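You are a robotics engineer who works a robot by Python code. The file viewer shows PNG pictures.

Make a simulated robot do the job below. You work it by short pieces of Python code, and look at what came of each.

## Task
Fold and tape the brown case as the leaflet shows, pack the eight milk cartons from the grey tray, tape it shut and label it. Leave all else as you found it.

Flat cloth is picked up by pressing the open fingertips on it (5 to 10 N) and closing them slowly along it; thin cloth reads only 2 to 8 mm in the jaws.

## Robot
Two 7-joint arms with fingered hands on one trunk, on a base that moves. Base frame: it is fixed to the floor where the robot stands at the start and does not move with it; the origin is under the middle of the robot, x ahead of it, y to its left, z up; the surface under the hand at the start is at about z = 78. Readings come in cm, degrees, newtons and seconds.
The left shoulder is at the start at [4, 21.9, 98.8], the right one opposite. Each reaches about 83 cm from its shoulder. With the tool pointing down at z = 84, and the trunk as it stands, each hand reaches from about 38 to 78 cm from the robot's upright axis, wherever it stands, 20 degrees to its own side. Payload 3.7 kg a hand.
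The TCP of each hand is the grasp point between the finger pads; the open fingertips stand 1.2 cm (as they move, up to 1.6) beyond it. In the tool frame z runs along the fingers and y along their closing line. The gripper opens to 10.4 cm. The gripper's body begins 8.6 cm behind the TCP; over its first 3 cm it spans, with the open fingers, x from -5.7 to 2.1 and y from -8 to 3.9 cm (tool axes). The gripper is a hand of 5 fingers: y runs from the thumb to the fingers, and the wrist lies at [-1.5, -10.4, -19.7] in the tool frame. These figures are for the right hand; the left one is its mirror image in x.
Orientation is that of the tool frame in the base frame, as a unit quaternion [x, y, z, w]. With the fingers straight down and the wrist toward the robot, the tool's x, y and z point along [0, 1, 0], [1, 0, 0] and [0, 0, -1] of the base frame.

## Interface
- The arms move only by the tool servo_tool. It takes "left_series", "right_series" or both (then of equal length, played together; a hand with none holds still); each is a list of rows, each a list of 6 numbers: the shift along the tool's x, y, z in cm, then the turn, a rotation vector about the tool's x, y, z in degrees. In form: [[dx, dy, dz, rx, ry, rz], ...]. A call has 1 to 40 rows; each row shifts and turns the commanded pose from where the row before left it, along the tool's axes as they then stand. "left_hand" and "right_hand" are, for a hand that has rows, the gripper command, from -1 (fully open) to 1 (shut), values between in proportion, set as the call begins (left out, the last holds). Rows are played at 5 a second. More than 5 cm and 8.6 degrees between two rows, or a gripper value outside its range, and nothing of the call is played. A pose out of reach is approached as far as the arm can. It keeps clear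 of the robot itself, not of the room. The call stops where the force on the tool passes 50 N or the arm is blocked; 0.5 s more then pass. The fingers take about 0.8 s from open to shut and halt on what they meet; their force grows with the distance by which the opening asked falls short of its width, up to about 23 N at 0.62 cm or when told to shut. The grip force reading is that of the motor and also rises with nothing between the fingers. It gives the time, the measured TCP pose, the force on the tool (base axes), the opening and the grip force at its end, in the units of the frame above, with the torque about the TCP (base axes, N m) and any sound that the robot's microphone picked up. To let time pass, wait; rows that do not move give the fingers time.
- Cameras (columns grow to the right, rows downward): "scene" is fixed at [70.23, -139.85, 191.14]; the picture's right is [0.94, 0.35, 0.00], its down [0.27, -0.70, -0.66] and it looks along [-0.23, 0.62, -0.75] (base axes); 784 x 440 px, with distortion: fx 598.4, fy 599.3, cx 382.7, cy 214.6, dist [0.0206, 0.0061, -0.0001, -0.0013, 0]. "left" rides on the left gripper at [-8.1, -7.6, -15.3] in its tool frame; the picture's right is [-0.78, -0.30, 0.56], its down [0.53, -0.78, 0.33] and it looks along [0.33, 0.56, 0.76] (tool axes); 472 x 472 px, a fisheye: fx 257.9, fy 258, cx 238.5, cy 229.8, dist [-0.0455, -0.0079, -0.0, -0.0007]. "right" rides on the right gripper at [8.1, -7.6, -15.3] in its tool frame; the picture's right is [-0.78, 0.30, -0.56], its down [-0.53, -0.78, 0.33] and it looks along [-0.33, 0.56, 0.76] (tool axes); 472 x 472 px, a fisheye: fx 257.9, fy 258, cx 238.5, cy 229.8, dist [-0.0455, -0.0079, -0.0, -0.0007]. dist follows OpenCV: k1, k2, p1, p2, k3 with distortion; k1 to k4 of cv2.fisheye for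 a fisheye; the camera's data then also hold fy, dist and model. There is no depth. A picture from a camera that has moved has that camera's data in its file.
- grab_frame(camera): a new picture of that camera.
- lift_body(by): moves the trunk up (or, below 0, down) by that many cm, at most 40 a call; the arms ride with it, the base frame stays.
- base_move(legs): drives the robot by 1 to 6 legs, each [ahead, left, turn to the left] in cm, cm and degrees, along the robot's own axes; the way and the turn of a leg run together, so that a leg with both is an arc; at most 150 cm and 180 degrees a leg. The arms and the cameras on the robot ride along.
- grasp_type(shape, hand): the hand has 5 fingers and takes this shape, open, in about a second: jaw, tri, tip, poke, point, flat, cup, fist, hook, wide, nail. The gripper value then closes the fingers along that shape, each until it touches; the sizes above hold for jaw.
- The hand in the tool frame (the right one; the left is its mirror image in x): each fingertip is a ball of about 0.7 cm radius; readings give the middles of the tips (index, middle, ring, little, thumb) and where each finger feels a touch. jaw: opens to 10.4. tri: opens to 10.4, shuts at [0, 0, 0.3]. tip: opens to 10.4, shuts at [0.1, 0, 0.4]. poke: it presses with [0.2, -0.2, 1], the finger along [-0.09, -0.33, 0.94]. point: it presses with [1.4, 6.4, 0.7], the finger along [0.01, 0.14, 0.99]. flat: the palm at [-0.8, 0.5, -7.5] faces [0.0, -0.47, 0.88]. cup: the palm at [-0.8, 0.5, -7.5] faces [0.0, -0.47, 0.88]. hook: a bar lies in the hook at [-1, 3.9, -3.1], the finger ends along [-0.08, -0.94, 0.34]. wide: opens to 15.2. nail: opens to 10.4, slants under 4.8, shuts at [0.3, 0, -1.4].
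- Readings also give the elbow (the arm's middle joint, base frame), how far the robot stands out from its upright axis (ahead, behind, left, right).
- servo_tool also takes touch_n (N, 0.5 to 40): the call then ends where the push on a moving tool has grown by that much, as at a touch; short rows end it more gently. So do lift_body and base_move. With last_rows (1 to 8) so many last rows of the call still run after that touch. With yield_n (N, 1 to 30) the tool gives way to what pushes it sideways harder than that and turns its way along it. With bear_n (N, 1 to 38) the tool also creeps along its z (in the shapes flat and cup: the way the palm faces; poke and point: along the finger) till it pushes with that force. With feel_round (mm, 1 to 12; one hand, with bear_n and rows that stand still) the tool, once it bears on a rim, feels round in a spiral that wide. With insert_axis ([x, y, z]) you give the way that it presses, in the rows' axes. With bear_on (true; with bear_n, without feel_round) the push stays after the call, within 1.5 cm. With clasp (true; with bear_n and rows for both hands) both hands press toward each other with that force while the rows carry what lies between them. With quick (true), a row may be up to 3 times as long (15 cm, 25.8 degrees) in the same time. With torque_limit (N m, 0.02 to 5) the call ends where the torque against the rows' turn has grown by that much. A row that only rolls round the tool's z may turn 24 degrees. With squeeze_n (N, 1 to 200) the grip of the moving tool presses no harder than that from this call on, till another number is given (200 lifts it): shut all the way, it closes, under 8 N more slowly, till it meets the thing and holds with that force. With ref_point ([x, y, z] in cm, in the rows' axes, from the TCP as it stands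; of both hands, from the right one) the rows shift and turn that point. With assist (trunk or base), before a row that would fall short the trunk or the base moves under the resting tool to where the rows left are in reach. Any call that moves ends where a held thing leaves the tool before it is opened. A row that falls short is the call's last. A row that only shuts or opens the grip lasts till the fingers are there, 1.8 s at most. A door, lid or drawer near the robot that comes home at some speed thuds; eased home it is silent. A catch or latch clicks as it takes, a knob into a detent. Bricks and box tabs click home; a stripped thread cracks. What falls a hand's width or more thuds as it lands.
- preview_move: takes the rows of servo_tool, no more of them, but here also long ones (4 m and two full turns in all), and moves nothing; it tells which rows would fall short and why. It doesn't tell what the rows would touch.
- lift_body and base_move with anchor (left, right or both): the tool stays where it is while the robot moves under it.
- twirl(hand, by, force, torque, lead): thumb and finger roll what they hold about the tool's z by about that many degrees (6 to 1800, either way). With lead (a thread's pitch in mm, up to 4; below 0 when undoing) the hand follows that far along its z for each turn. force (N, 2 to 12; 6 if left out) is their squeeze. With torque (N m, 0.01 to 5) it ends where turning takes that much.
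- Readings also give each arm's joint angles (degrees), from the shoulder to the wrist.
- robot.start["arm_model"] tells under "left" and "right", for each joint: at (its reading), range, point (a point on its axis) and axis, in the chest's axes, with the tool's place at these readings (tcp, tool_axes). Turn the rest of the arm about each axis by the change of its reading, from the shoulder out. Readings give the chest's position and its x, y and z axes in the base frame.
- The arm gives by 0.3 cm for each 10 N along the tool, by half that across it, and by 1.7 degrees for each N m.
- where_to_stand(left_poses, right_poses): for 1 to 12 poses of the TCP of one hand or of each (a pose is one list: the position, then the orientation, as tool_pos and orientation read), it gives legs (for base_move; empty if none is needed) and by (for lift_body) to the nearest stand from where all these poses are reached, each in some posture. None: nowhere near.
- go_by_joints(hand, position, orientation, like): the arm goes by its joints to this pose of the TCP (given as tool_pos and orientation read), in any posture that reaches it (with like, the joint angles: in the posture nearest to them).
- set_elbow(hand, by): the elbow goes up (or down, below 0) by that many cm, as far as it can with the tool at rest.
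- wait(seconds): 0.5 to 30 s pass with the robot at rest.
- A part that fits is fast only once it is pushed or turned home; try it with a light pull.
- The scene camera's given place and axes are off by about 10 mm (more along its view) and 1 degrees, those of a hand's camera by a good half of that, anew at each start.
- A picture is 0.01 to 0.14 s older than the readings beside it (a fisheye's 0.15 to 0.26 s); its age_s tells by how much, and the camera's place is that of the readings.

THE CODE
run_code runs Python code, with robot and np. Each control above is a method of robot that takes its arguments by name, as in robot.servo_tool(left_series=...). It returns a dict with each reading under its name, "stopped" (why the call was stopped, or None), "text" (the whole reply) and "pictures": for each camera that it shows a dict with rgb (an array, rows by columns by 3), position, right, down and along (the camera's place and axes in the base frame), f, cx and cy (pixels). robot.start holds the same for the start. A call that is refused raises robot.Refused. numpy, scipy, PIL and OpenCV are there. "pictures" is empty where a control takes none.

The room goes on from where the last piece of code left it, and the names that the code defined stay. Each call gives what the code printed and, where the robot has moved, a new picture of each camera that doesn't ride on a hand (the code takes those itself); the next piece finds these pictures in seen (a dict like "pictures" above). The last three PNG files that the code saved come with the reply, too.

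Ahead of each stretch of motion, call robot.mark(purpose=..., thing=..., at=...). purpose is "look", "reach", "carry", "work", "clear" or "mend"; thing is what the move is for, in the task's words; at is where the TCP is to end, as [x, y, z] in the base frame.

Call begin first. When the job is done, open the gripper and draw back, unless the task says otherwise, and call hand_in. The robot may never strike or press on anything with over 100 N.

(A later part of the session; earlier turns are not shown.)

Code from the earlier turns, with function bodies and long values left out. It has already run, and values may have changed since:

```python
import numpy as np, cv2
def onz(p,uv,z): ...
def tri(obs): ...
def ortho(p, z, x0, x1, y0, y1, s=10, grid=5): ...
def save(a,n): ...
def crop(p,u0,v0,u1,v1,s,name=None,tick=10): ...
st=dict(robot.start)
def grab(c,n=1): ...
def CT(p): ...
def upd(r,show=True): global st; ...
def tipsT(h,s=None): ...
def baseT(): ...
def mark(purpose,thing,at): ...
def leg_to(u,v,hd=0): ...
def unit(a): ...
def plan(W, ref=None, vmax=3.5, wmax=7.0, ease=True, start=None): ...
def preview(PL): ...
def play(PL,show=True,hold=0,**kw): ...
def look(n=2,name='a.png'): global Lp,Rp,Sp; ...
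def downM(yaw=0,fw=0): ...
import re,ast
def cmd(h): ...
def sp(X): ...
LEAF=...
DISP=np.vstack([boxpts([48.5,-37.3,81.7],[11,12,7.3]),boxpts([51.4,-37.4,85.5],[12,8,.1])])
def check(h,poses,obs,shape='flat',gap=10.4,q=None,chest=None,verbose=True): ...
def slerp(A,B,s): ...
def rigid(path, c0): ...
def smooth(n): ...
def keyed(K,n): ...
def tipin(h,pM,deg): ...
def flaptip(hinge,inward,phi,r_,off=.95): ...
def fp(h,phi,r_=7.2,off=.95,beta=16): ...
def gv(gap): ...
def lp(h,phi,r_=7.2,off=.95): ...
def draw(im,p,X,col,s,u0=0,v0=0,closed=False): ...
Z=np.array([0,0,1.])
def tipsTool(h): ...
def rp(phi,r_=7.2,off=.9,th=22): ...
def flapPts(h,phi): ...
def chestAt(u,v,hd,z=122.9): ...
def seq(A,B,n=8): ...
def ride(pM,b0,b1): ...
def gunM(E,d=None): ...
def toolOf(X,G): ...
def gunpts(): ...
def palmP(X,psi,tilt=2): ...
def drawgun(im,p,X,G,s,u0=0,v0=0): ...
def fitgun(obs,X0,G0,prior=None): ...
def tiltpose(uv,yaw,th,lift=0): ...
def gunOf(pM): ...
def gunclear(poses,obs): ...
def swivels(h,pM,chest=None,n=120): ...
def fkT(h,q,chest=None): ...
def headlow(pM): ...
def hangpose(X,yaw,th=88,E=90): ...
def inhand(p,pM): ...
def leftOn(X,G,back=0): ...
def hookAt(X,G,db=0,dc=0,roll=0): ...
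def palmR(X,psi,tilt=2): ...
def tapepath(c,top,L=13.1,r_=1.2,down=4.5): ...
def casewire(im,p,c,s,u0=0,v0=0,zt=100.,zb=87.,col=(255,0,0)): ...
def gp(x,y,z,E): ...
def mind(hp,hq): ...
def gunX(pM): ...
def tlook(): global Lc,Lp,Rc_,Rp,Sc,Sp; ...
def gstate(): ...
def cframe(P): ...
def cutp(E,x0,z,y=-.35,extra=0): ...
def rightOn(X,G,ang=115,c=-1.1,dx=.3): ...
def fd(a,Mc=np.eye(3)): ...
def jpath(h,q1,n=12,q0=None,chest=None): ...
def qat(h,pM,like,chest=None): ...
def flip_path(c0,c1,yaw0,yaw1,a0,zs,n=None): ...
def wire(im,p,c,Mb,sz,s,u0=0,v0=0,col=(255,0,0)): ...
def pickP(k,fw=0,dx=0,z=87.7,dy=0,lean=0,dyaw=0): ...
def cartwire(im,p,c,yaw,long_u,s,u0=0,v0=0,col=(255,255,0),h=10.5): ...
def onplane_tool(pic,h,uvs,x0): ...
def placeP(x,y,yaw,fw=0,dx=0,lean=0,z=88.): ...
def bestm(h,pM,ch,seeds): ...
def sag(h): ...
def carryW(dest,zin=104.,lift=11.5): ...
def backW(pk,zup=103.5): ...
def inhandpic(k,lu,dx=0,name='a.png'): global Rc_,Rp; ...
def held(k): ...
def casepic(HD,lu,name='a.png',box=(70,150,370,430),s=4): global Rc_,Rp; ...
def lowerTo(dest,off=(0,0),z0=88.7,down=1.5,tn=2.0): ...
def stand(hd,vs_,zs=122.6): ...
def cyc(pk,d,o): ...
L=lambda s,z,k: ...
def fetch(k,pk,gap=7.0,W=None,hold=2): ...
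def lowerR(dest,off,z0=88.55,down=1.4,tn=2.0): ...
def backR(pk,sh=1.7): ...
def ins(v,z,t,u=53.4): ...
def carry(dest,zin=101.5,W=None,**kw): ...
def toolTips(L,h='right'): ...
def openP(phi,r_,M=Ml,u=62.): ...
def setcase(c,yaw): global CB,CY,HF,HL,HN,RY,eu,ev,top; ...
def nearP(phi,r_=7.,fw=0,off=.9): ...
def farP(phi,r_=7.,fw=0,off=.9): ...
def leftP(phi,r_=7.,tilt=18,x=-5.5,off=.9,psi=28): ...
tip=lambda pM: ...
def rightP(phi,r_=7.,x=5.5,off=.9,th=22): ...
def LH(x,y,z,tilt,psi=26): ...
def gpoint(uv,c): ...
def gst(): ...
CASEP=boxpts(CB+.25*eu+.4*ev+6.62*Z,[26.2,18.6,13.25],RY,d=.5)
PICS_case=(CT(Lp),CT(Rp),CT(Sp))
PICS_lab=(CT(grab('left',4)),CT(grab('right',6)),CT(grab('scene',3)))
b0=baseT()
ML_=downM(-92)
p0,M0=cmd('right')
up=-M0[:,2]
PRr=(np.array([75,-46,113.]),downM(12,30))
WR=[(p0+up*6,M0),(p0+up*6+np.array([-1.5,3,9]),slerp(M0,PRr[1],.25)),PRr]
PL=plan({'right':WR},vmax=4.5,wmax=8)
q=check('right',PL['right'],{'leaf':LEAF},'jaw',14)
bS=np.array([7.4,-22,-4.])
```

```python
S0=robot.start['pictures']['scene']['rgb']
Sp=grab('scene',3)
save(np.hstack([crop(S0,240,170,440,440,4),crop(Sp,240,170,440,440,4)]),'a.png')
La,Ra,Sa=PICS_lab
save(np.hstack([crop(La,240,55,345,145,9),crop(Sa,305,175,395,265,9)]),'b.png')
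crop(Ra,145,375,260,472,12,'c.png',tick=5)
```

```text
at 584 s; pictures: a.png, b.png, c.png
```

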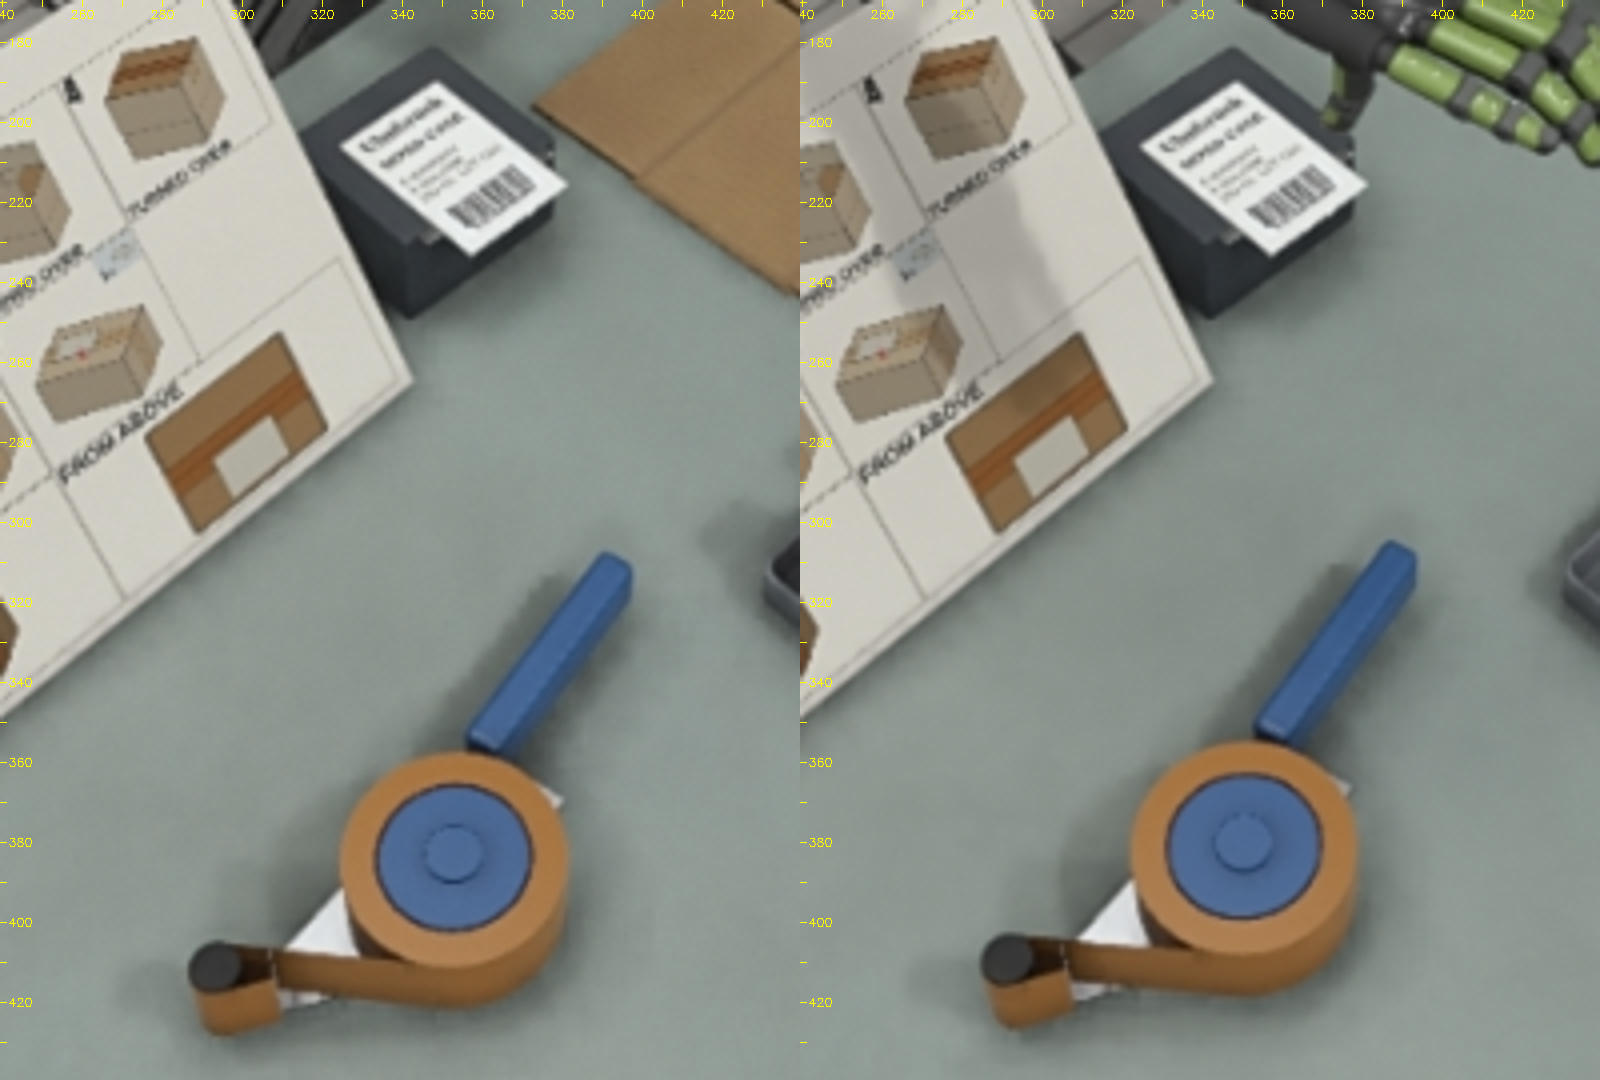

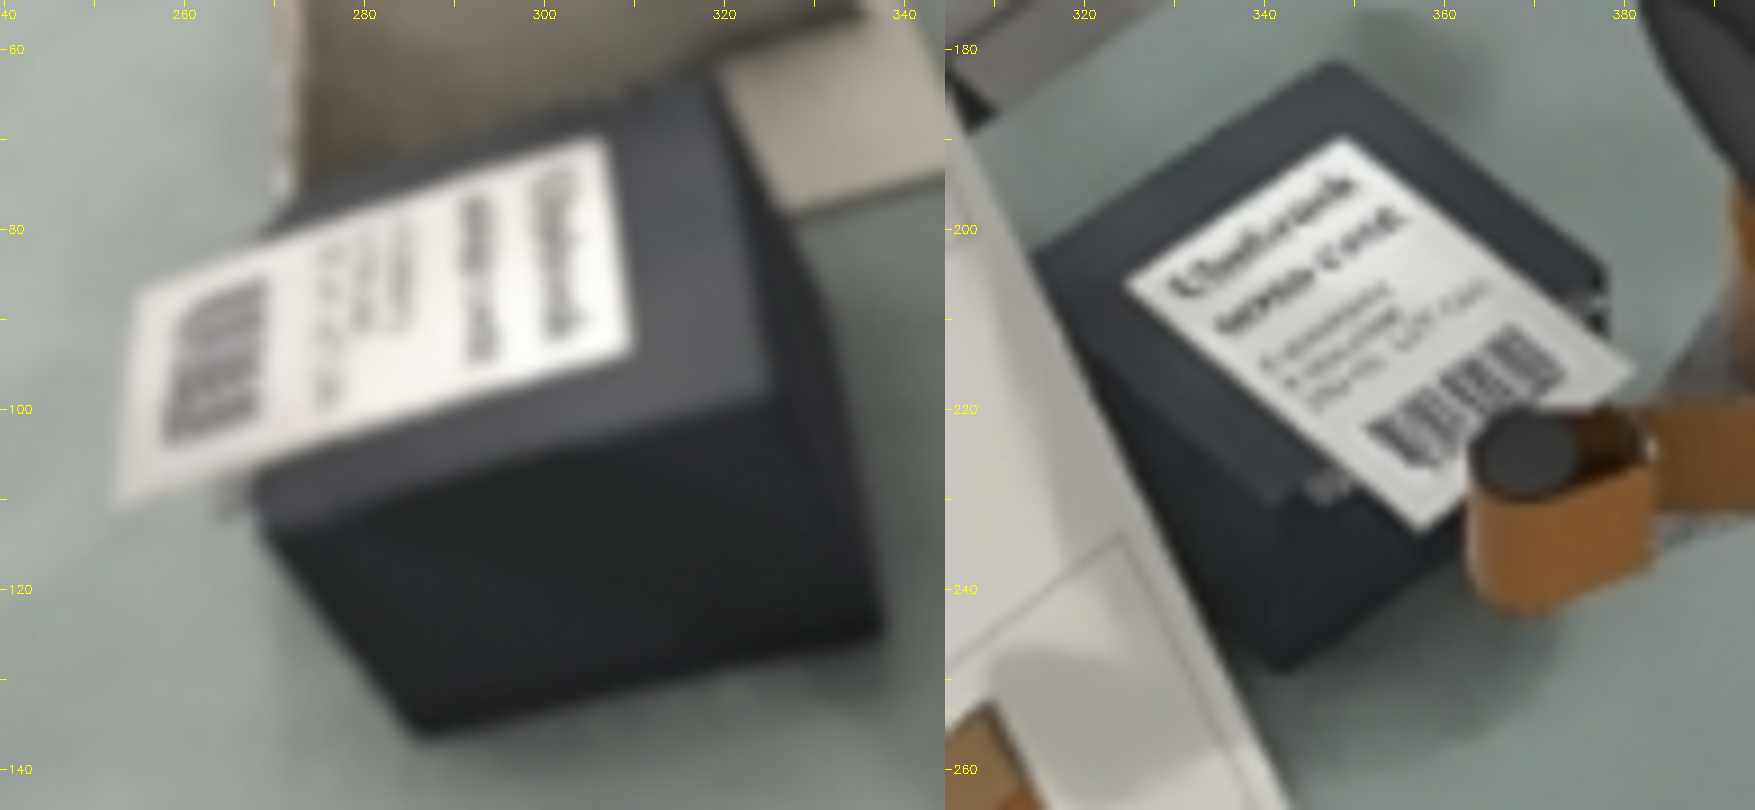

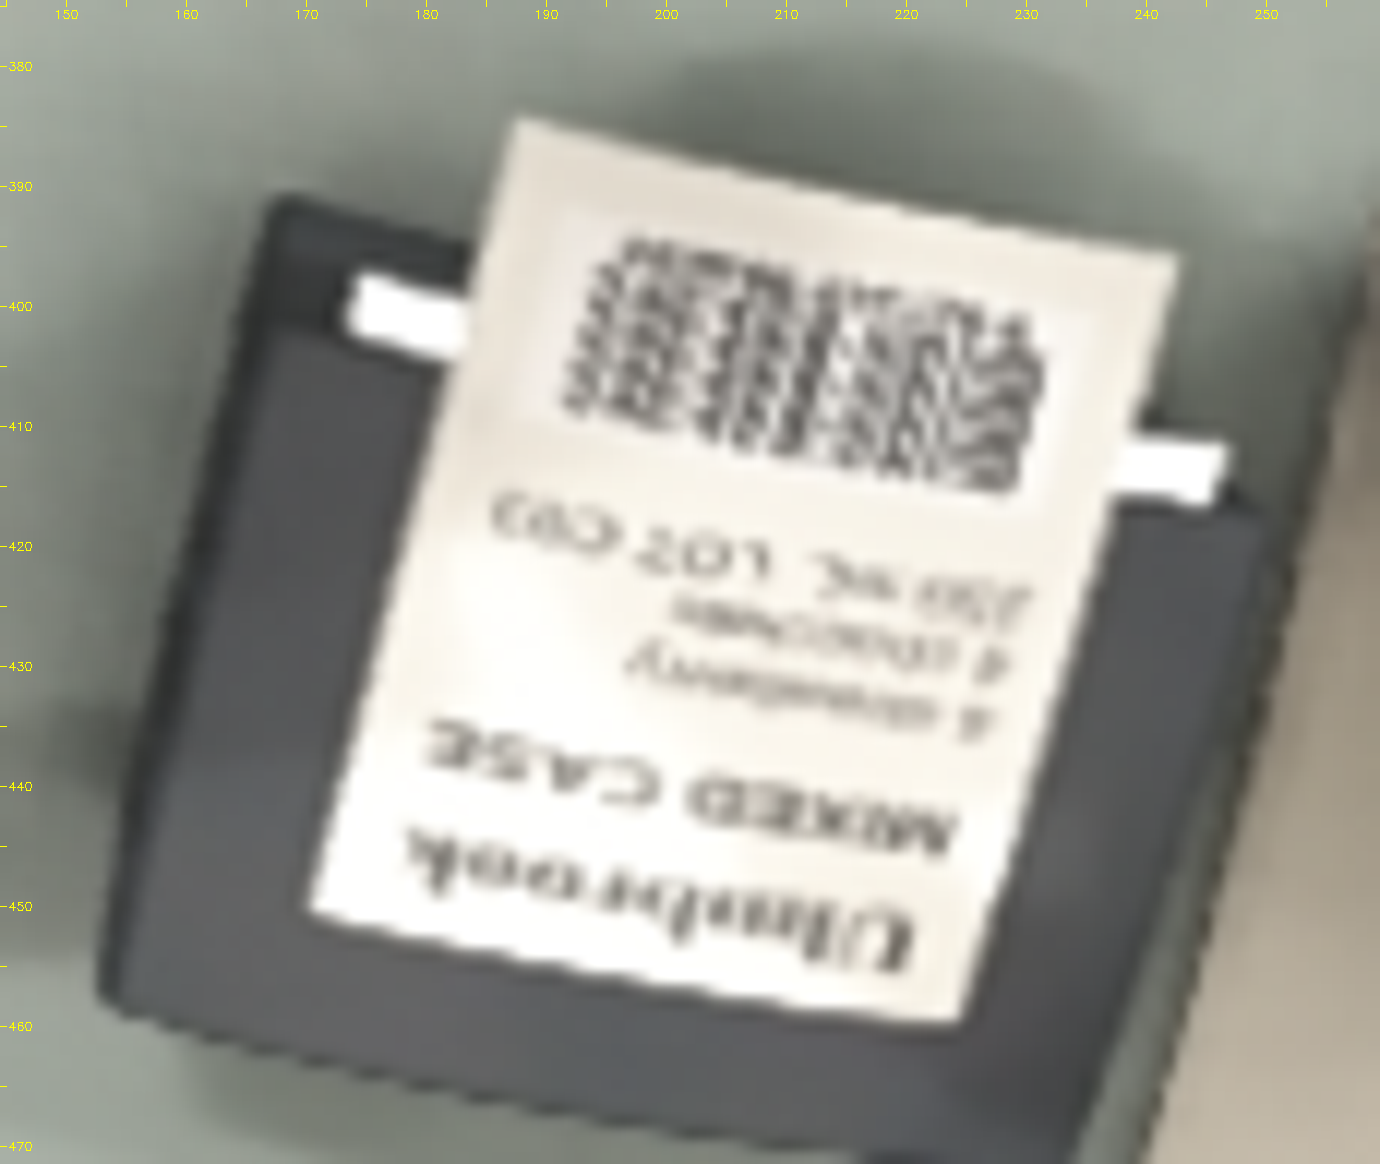

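```python
cor={'FL':((187.2,383.9),(251.7,111),(381.5,215.5)),'FR':((242.6,395.7),(254.7,87),(357,233.6)),'NL':((170.1,450.2),(310,93.5),(348.7,189.8)),'NR':((224.4,459.8),(306.3,69.7),(324.4,206))}
for k,(a,b,c) in cor.items():
    print(k,tri([(Ra,a),(La,b)]),tri([(Ra,a),(La,b),(Sa,c)]),tri([(Ra,a),(Sa,c)]))
for z in (85.0,85.5,86):
    print(z,onz(Ra,[(174.2,397),(173.2,402.3),(246.8,411.5),(245.2,416.7)]+[v[0] for v in cor.values()],z)[:,:2].round(2).tolist())
Lc,Rc,Sc=PICS_case
save(np.hstack([ortho(La,91.2,42,76,-10,17,22,5),ortho(Lc,91.2,42,76,-10,17,22,5),ortho(Sa,91.2,42,76,-10,17,22,5)]),'a.png')
```

```text
FL (array([ 57.27, -34.07,  85.45]), [0.1, 0.1]) (array([ 57.2 , -33.97,  85.62]), [0.14, 0.14, 0.12]) (array([ 57.27, -34.09,  85.94]), [0.0, 0.0])
FR (array([ 56.91, -41.71,  85.46]), [0.12, 0.12]) (array([ 56.86, -41.65,  85.56]), [0.1, 0.16, 0.09]) (array([ 56.85, -41.71,  85.71]), [0.0, 0.0])
NL (array([ 45.73, -33.57,  85.36]), [0.06, 0.06]) (array([ 45.75, -33.43,  85.53]), [0.16, 0.09, 0.12]) (array([ 45.98, -33.55,  85.94]), [0.01, 0.01])
NR (array([ 45.44, -41.26,  85.5 ]), [0.1, 0.1]) (array([ 45.46, -41.11,  85.66]), [0.15, 0.12, 0.09]) (array([ 45.6 , -41.17,  85.96]), [0.02, 0.02])
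85.0 [[54.72, -32.83], [53.87, -32.84], [54.27, -43.02], [53.38, -42.95], [57.11, -34.17], [56.73, -41.93], [45.49, -33.62], [45.09, -41.46]]
85.5 [[54.84, -32.81], [54.0, -32.81], [54.39, -42.85], [53.52, -42.79], [57.19, -34.12], [56.82, -41.77], [45.74, -33.59], [45.35, -41.31]]
86 [[54.96, -32.78], [54.14, -32.79], [54.52, -42.68], [53.66, -42.62], [57.28, -34.08], [56.91, -41.62], [45.99, -33.55], [45.61, -41.17]]
Traceback (most recent call last):
  File "code234", line 7, in <module>
    save(np.hstack([ortho(La,91.2,42,76,-10,17,22,5),ortho(Lc,91.2,42,76,-10,17,22,5),ortho(Sa,91.2,42,76,-10,17,22,5)]),'a.png')
                    ~~~~~^^^^^^^^^^^^^^^^^^^^^^^^^^^
  File "code2", line 44, in ortho
    Y,X=np.meshgrid(ys,xs); uv=proj(p,np.c_[X.ravel(),Y.ravel(),np.full(X.size,z)]).astype(np.float32)
                               ~~~~^^^^^^^^^^^^^^^^^^^^^^^^^^^^^^^^^^^^^^^^^^^^^^^^
  File "code2", line 10, in proj
    X=np.atleast_2d(np.array(X,float)); c=(X-np.array(p['position']))@Rc(p).T
                                                                      ~~^^^
TypeError: 'dict' object is not callable
at 584 s; pictures: none, as the robot has not moved
```

```python
import linecache
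src=''.join(linecache.getlines('code2')); print(src[:1500])
allsrc={i:''.join(linecache.getlines('code%d'%i)) for i in range(1,240)}
for nm in ['Rc','Ra','La','Sa','Lc','Sc','S0','up','cor']:
    print(nm,[i for i,s in allsrc.items() if re.search(r'def '+nm+r'\(',s)])
```

```text
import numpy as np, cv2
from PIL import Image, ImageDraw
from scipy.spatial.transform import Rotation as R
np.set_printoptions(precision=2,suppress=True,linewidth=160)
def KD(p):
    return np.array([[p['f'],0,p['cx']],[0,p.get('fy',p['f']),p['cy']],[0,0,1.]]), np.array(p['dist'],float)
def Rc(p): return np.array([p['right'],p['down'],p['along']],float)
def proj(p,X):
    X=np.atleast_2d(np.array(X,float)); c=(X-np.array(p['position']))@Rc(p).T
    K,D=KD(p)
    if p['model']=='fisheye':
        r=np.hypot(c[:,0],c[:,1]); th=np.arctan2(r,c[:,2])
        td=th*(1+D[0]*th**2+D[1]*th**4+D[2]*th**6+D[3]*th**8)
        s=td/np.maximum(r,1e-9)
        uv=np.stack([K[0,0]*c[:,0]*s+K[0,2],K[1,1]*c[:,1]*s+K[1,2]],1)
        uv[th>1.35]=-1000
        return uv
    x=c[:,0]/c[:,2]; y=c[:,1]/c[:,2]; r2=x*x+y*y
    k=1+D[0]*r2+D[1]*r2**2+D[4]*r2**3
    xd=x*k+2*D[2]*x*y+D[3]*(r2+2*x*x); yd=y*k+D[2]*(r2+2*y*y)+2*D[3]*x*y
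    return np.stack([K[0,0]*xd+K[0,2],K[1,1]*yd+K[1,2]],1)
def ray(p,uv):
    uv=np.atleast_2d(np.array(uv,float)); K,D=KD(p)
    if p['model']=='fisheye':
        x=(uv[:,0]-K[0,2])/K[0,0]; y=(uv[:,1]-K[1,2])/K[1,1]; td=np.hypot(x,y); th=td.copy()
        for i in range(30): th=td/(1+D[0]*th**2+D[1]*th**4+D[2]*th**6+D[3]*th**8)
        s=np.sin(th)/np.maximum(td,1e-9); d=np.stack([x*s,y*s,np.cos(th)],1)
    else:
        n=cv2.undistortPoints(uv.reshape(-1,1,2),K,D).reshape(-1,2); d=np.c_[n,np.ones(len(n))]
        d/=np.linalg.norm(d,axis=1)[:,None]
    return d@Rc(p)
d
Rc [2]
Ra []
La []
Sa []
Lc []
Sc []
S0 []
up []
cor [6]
at 584 s; pictures: none, as the robot has not moved
```

```python
def Rc(p): return np.array([p['right'],p['down'],p['along']],float)
Lcp,Rcp,Scp=PICS_case
save(np.hstack([ortho(x,91.2,42,76,-10,17,22,5) for x in (La,Lcp,Sa)]),'a.png')
save(np.hstack([ortho(x,91.2,42,76,-10,17,22,5) for x in (Rcp,CT(Sp))]),'b.png')
```

```text
Traceback (most recent call last):
  File "code236", line 4, in <module>
    save(np.hstack([ortho(x,91.2,42,76,-10,17,22,5) for x in (Rcp,CT(Sp))]),'b.png')
                                                                  ~~^^^^
  File "code7", line 9, in CT
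    def CT(p): return toT(cor(p))
                          ~~~^^^
TypeError: 'dict' object is not callable
at 584 s; pictures: a.png
```

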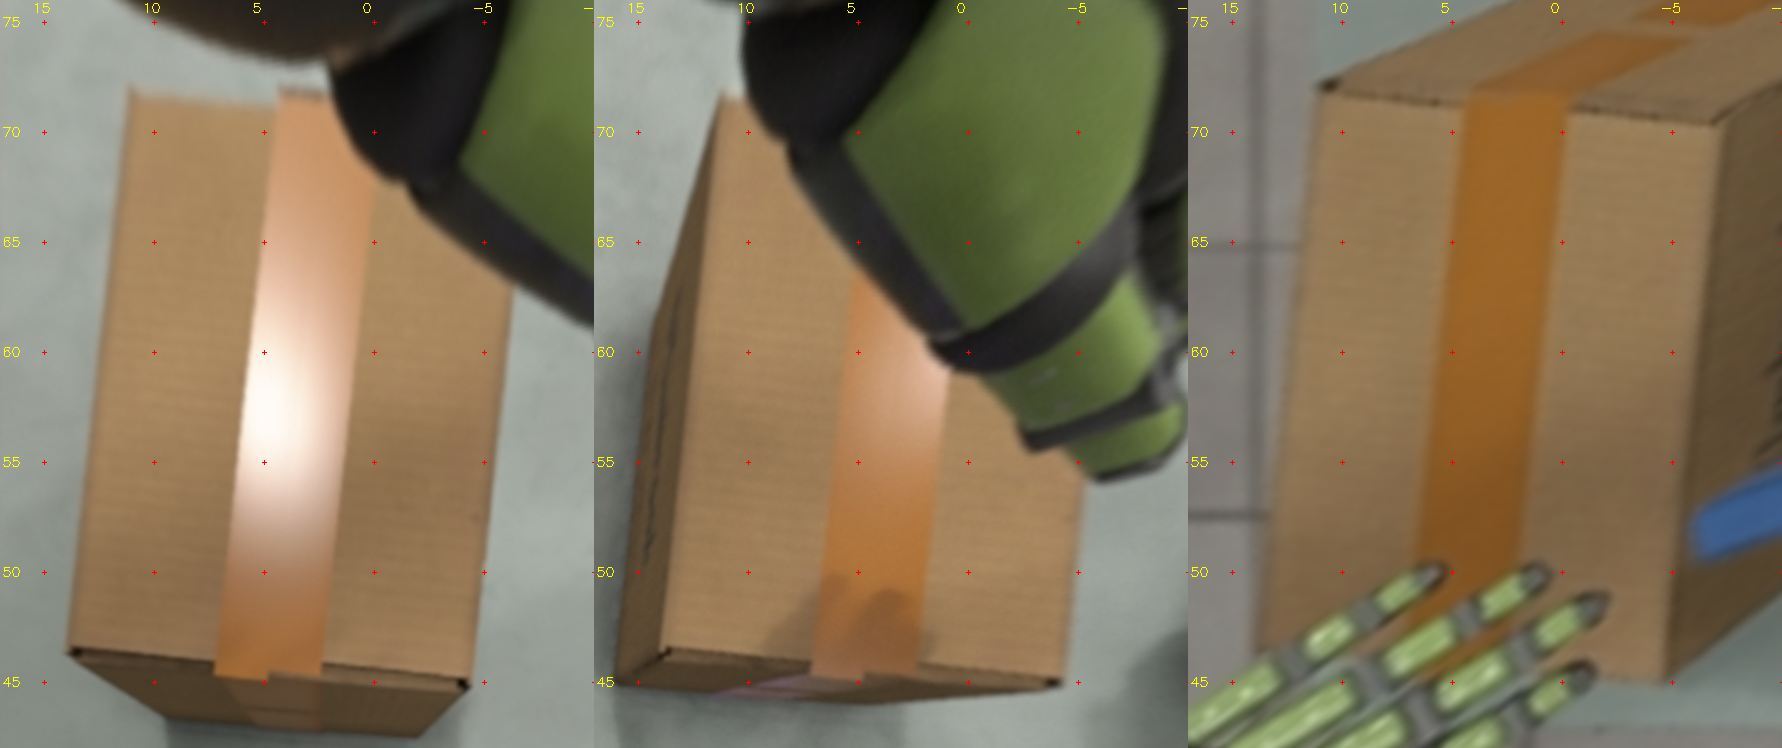

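```python
LABPX=cor
t=ast.parse(allsrc[6]); fn=[n for n in t.body if isinstance(n,ast.FunctionDef) and n.name=='cor'][0]
s_=ast.get_source_segment(allsrc[6],fn); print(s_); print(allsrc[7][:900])
exec(s_)
chk=CT(grab('scene',1)); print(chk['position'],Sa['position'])
```

```text
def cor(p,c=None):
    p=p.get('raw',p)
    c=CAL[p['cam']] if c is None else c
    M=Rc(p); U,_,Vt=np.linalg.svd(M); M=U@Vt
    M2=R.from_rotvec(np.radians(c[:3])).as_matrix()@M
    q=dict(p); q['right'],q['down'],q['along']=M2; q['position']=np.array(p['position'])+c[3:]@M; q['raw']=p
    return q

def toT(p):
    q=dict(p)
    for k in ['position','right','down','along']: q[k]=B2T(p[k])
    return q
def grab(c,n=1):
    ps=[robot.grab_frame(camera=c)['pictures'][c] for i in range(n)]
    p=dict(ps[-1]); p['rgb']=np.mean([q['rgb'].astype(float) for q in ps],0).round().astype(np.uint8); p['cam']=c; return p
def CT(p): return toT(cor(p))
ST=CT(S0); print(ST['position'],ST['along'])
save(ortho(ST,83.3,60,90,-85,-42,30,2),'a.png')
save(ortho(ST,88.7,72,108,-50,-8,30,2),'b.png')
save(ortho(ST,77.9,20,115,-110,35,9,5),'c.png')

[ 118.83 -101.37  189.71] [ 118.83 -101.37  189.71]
at 584 s; pictures: none, as the robot has not moved
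```

```python
setcase((58.35,3.35),-6.0)
LB=np.array([55.85,-37.83,85.45]); LYAW=-2.3
bS=np.array([7.3,-22,-4.])
mark('reach','label',LB+Z*.35)
r=upd(robot.base_move(legs=[leg_to(*bS)]))
print(baseT())
if not r['stopped']:
    r=upd(robot.grasp_type(shape='tip',hand='left'))
    print(tipsTool('left'))
look(2)
```

```text
t 585.7 stopped: None
  left p [ 56.46 -19.4   99.32] y [-0.05 -1.   -0.  ] z [-0.  0. -1.] F [-0.21  0.24 -0.2 ] T [ 0.04 -0.    0.01] gap 0.02 gf 0.0 q [ 65  30 -60  88  91 -76 -40] el [ 39.  13. 113.]
  right p [ 57.24 -71.57 112.86] y [ 0.83 -0.26  0.5 ] z [ 0.47 -0.15 -0.87] F [-0.79 -0.44  0.2 ] T [-0.01 -0.01 -0.02] gap 14.56 gf 0.1 q [ 77  89 -74 114  37 -46  61] el [ 10. -76. 123.]
  | stops so far: 1
[  7.13 -22.12  -3.6 ]
t 586.6 stopped: None
  left p [ 56.49 -19.34  99.36] y [-0.05 -1.    0.  ] z [-0. -0. -1.] F [ 0.02 -1.08  0.3 ] T [-0.02 -0.04 -0.01] gap 9.35 gf 0.0 q [ 65  30 -60  88  91 -76 -40] el [ 39.  13. 113.]
  right p [ 57.22 -71.42 113.02] y [ 0.83 -0.26  0.5 ] z [ 0.47 -0.15 -0.87] F [-0.89  0.06  0.3 ] T [ 0.04 -0.01 -0.03] gap 14.56 gf 0.0 q [ 77  89 -74 114  37 -46  61] el [ 11. -76. 124.]
  | stops so far: 1
[[-0.04  6.03  0.23]
 [ 0.9  -0.33 -4.54]
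 [ 2.49 -0.66 -5.33]
 [ 3.74 -0.92 -5.63]
 [-1.09 -5.12  0.34]]
at 587 s; pictures: scene, a.png
```

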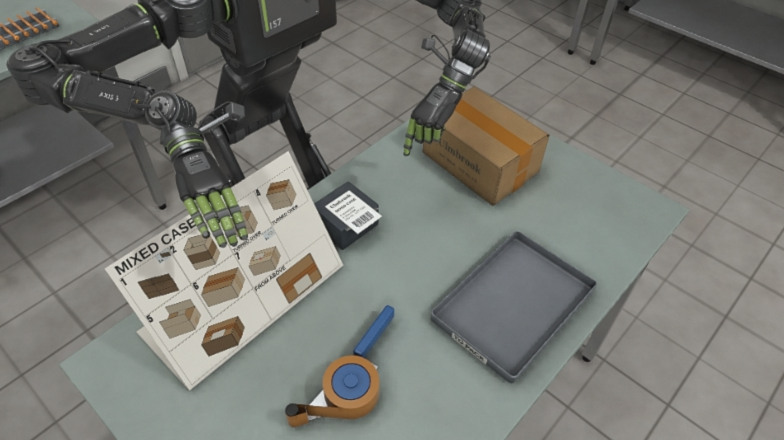

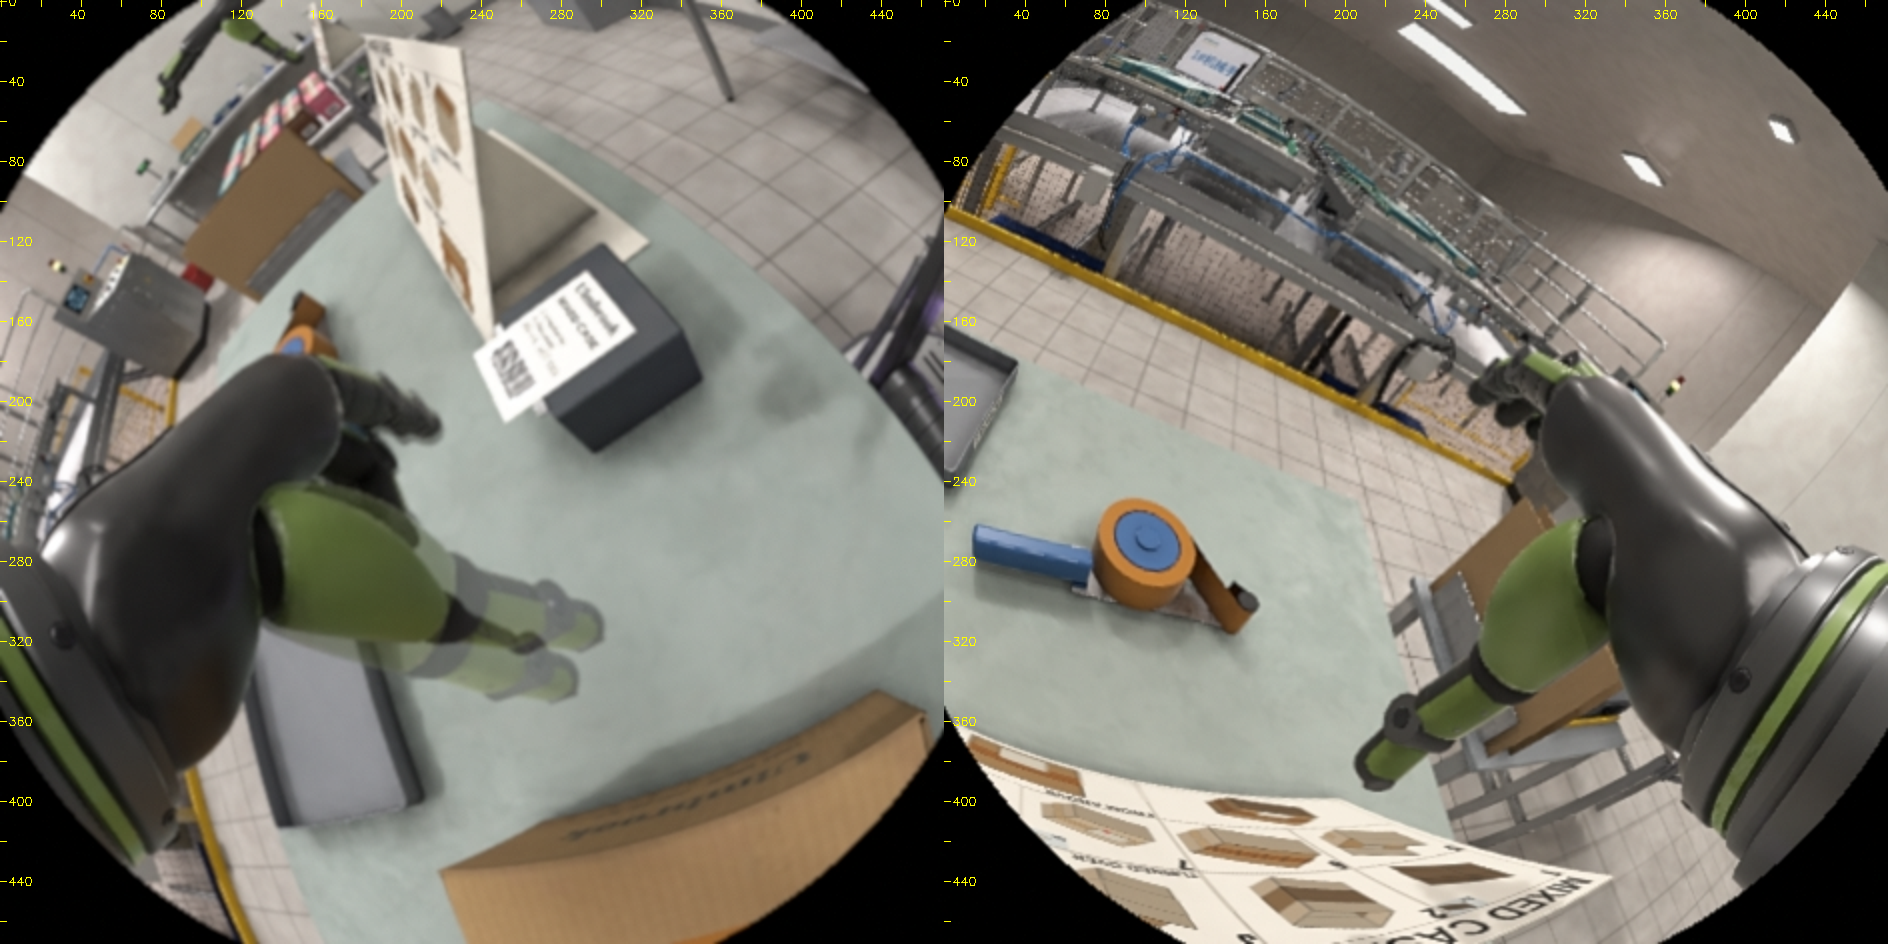

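```python
L1=CT(grab('left',3))
MLB=downM(-90+LYAW)
p0,M0=cmd('left')
W=[(LB+np.array([.3,7,9.5]),slerp(M0,MLB,.6)),(LB+np.array([0,.3,5.2]),MLB),(LB+Z*3.4,MLB)]
PL=plan({'left':W},vmax=3.5,wmax=7)
check('left',PL['left'],{'leaf':LEAF,'disp':DISP,'case':CASEP},'jaw',9.3)
preview(PL)
mark('reach','label',LB+Z*.35)
r=play(PL,left_hand=gv(9.3))
print(tipsTool('left'),tipsT('left'))
L2=CT(grab('left',4)); crop(L2,180,170,420,400,6,'a.png')
crop(L1,220,120,360,230,10,'b.png')
```

```text
left n 8 ik err 0.0 margin 24 q [ 61   1 -70  61  78 -61 -40] el [ 41.  -4. 109.] {'hand-leaf': (4.3, 7), 'hand-disp': (2.4, 7)}
every row is in reach
left fingertips at the last pose, as now bent (base frame): [[34.4, -61.8, 88.7], [37.9, -56.5, 93.6], [39.5, -56.9, 94.4], [40.5, -57.2, 94.9], [39.4, -51.0, 88.7]]
t 589.0 stopped: None
  left p [ 55.88 -37.73  88.93] y [-0.04 -1.    0.  ] z [-0. -0. -1.] F [ 0.16 -0.91 -0.4 ] T [ 0.01 -0.03 -0.01] gap 9.55 gf 0.1 q [ 62   2 -70  63  79 -62 -39] el [ 41.  -3. 108.]
  right p [ 57.22 -71.39 113.04] y [ 0.83 -0.26  0.5 ] z [ 0.47 -0.15 -0.87] F [-0.11 -0.26 -0.6 ] T [ 0.01 -0.03 -0.02] gap 14.56 gf 0.1 q [ 78  88 -74 114  38 -47  60] el [ 11. -76. 123.]
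  | left joints allow a turn about the tool's z of: [30.0, -120.0]
  | stops so far: 1
[[ 0.08  4.93  0.53]
 [ 0.89 -0.48 -4.77]
 [ 2.47 -0.68 -5.43]
 [ 3.67 -0.76 -6.2 ]
 [-0.02 -5.52  0.3 ]] [[ 55.75 -42.66  88.4 ]
 [ 56.81 -37.28  93.7 ]
 [ 58.4  -37.15  94.35]
 [ 59.6  -37.12  95.11]
 [ 56.09 -32.21  88.63]]
at 589 s; pictures: scene, a.png, b.png
```

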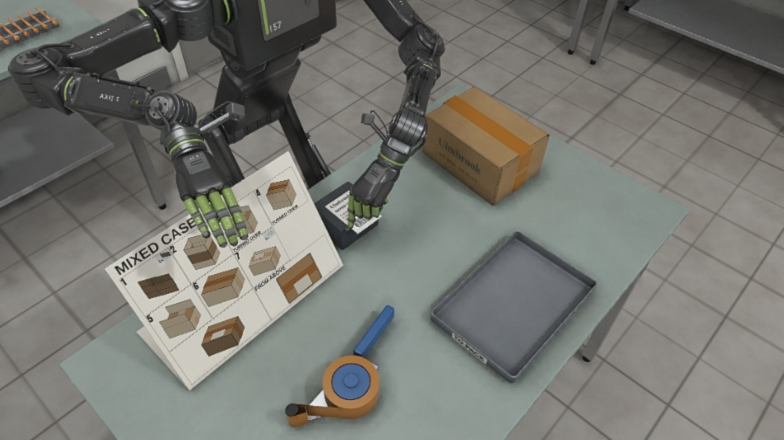

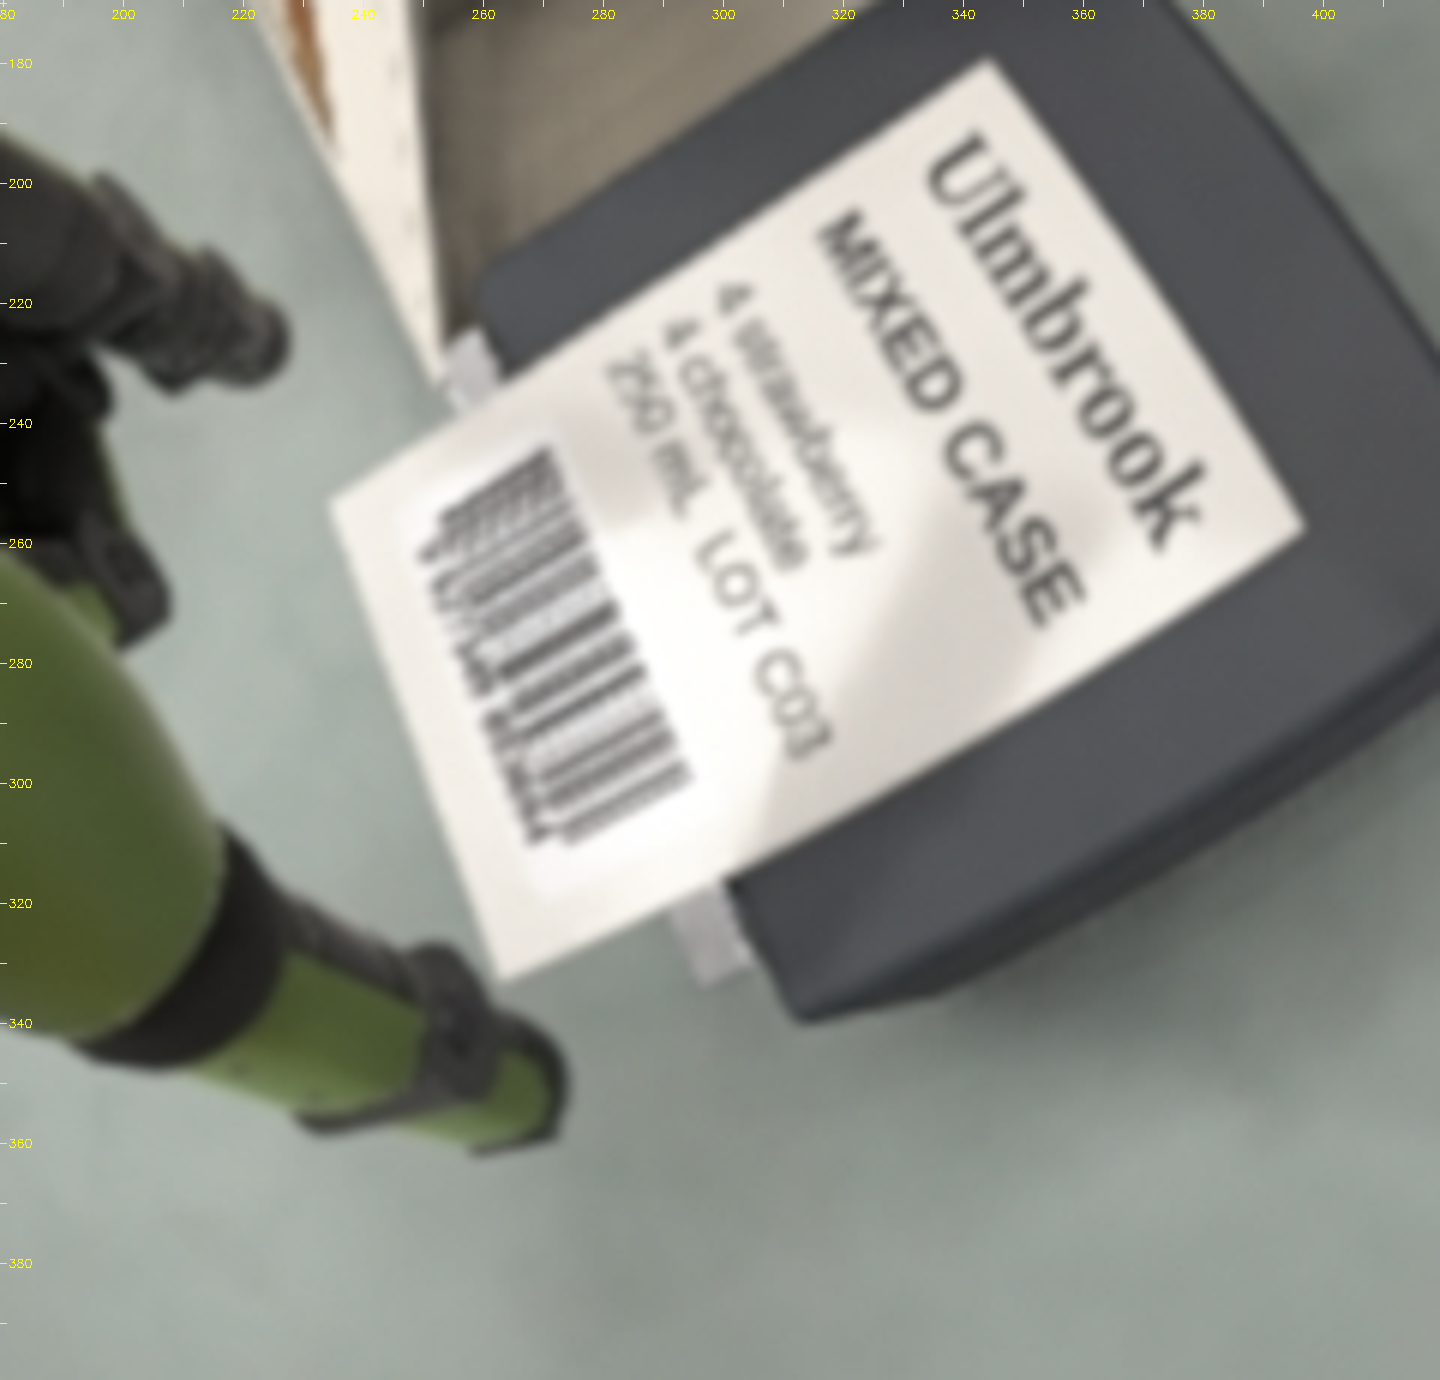

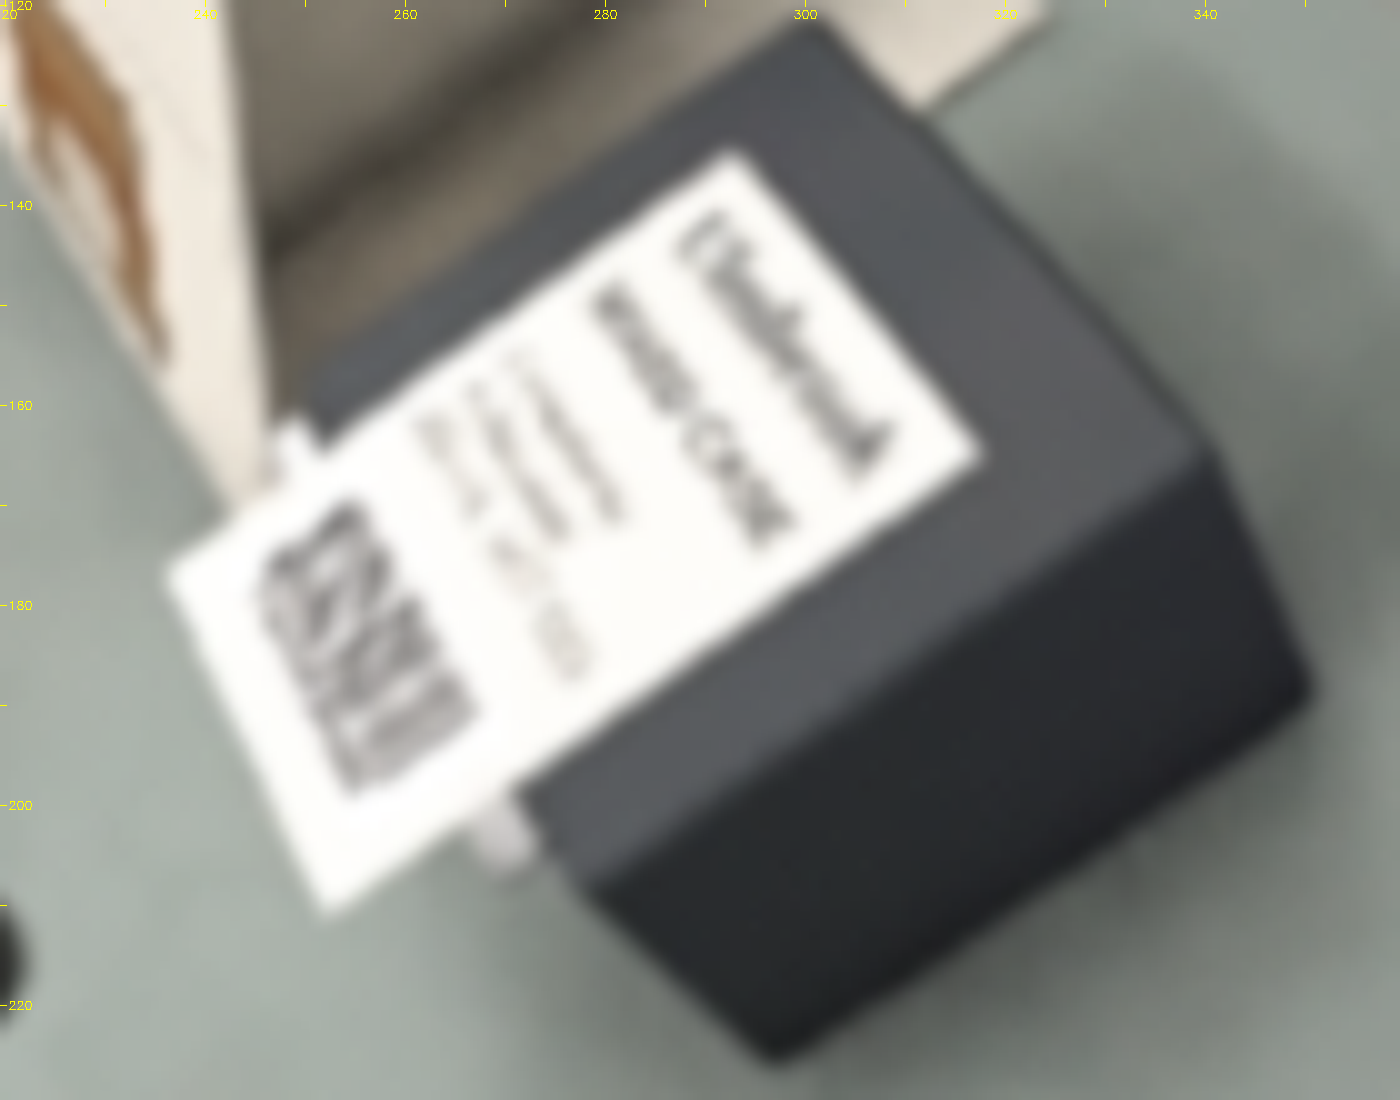

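```python
px2={'FL':(262.8,333.5),'FR':(233.6,252.8),'NL':(397.3,257.3),'NR':(344,179)}
px1={'FL':(252,211.2),'FR':(235.7,176.5),'NL':(318.2,165),'NR':(292.8,134.3)}
LC={}
for k in px2:
    a=tri([(L2,px2[k]),(L1,px1[k]),(La,LABPX[k][1])]); b=tri([(L2,px2[k]),(L1,px1[k]),(La,LABPX[k][1]),(Ra,LABPX[k][0])])
    print(k,a,b,tri([(L2,px2[k]),(Ra,LABPX[k][0])])); LC[k]=b[0]
print('bar',tri([(L2,(297,334)),(Ra,(174.2,397))]),tri([(L2,(252,230)),(Ra,(246.8,411.5))]))
im=crop(L2,180,170,420,400,6)
r=st
T=tipsT('left'); print(T, tipsTool('left'))
for t in T[[0,4]]:
    draw(im,L2,[t],(255,0,0),6,180,170)
    d=unit(t-L2['position']); e1=unit(np.cross(d,Z)); e2=np.cross(d,e1)
    draw(im,L2,[t+.7*(np.cos(a)*e1+np.sin(a)*e2) for a in np.linspace(0,6.3,20)],(255,0,0),6,180,170)
save(im,'a.png')
```

```text
FL (array([ 57.17, -33.96,  85.49]), [0.04, 0.13, 0.13]) (array([ 57.2 , -34.05,  85.41]), [0.03, 0.13, 0.14, 0.09]) (array([ 57.2 , -34.07,  85.44]), [0.06, 0.06])
FR (array([ 56.82, -41.57,  85.53]), [0.04, 0.13, 0.15]) (array([ 56.85, -41.71,  85.44]), [0.03, 0.13, 0.17, 0.09]) (array([ 56.84, -41.73,  85.47]), [0.06, 0.06])
NL (array([ 45.69, -33.47,  85.4 ]), [0.05, 0.12, 0.08]) (array([ 45.68, -33.53,  85.34]), [0.04, 0.13, 0.1, 0.07]) (array([ 45.71, -33.55,  85.39]), [0.05, 0.05])
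NR (array([ 45.39, -41.03,  85.63]), [0.06, 0.14, 0.1]) (array([ 45.38, -41.22,  85.47]), [0.07, 0.15, 0.14, 0.1]) (array([ 45.35, -41.29,  85.38]), [0.08, 0.08])
bar (array([ 54.77, -32.79,  85.18]), [0.03, 0.03]) (array([ 54.41, -42.8 ,  85.24]), [0.15, 0.15])
[[ 55.75 -42.66  88.4 ]
 [ 56.81 -37.28  93.7 ]
 [ 58.4  -37.15  94.35]
 [ 59.6  -37.12  95.11]
 [ 56.09 -32.21  88.63]] [[ 0.08  4.93  0.53]
 [ 0.89 -0.48 -4.77]
 [ 2.47 -0.68 -5.43]
 [ 3.67 -0.76 -6.2 ]
 [-0.02 -5.52  0.3 ]]
at 589 s; pictures: a.png
```

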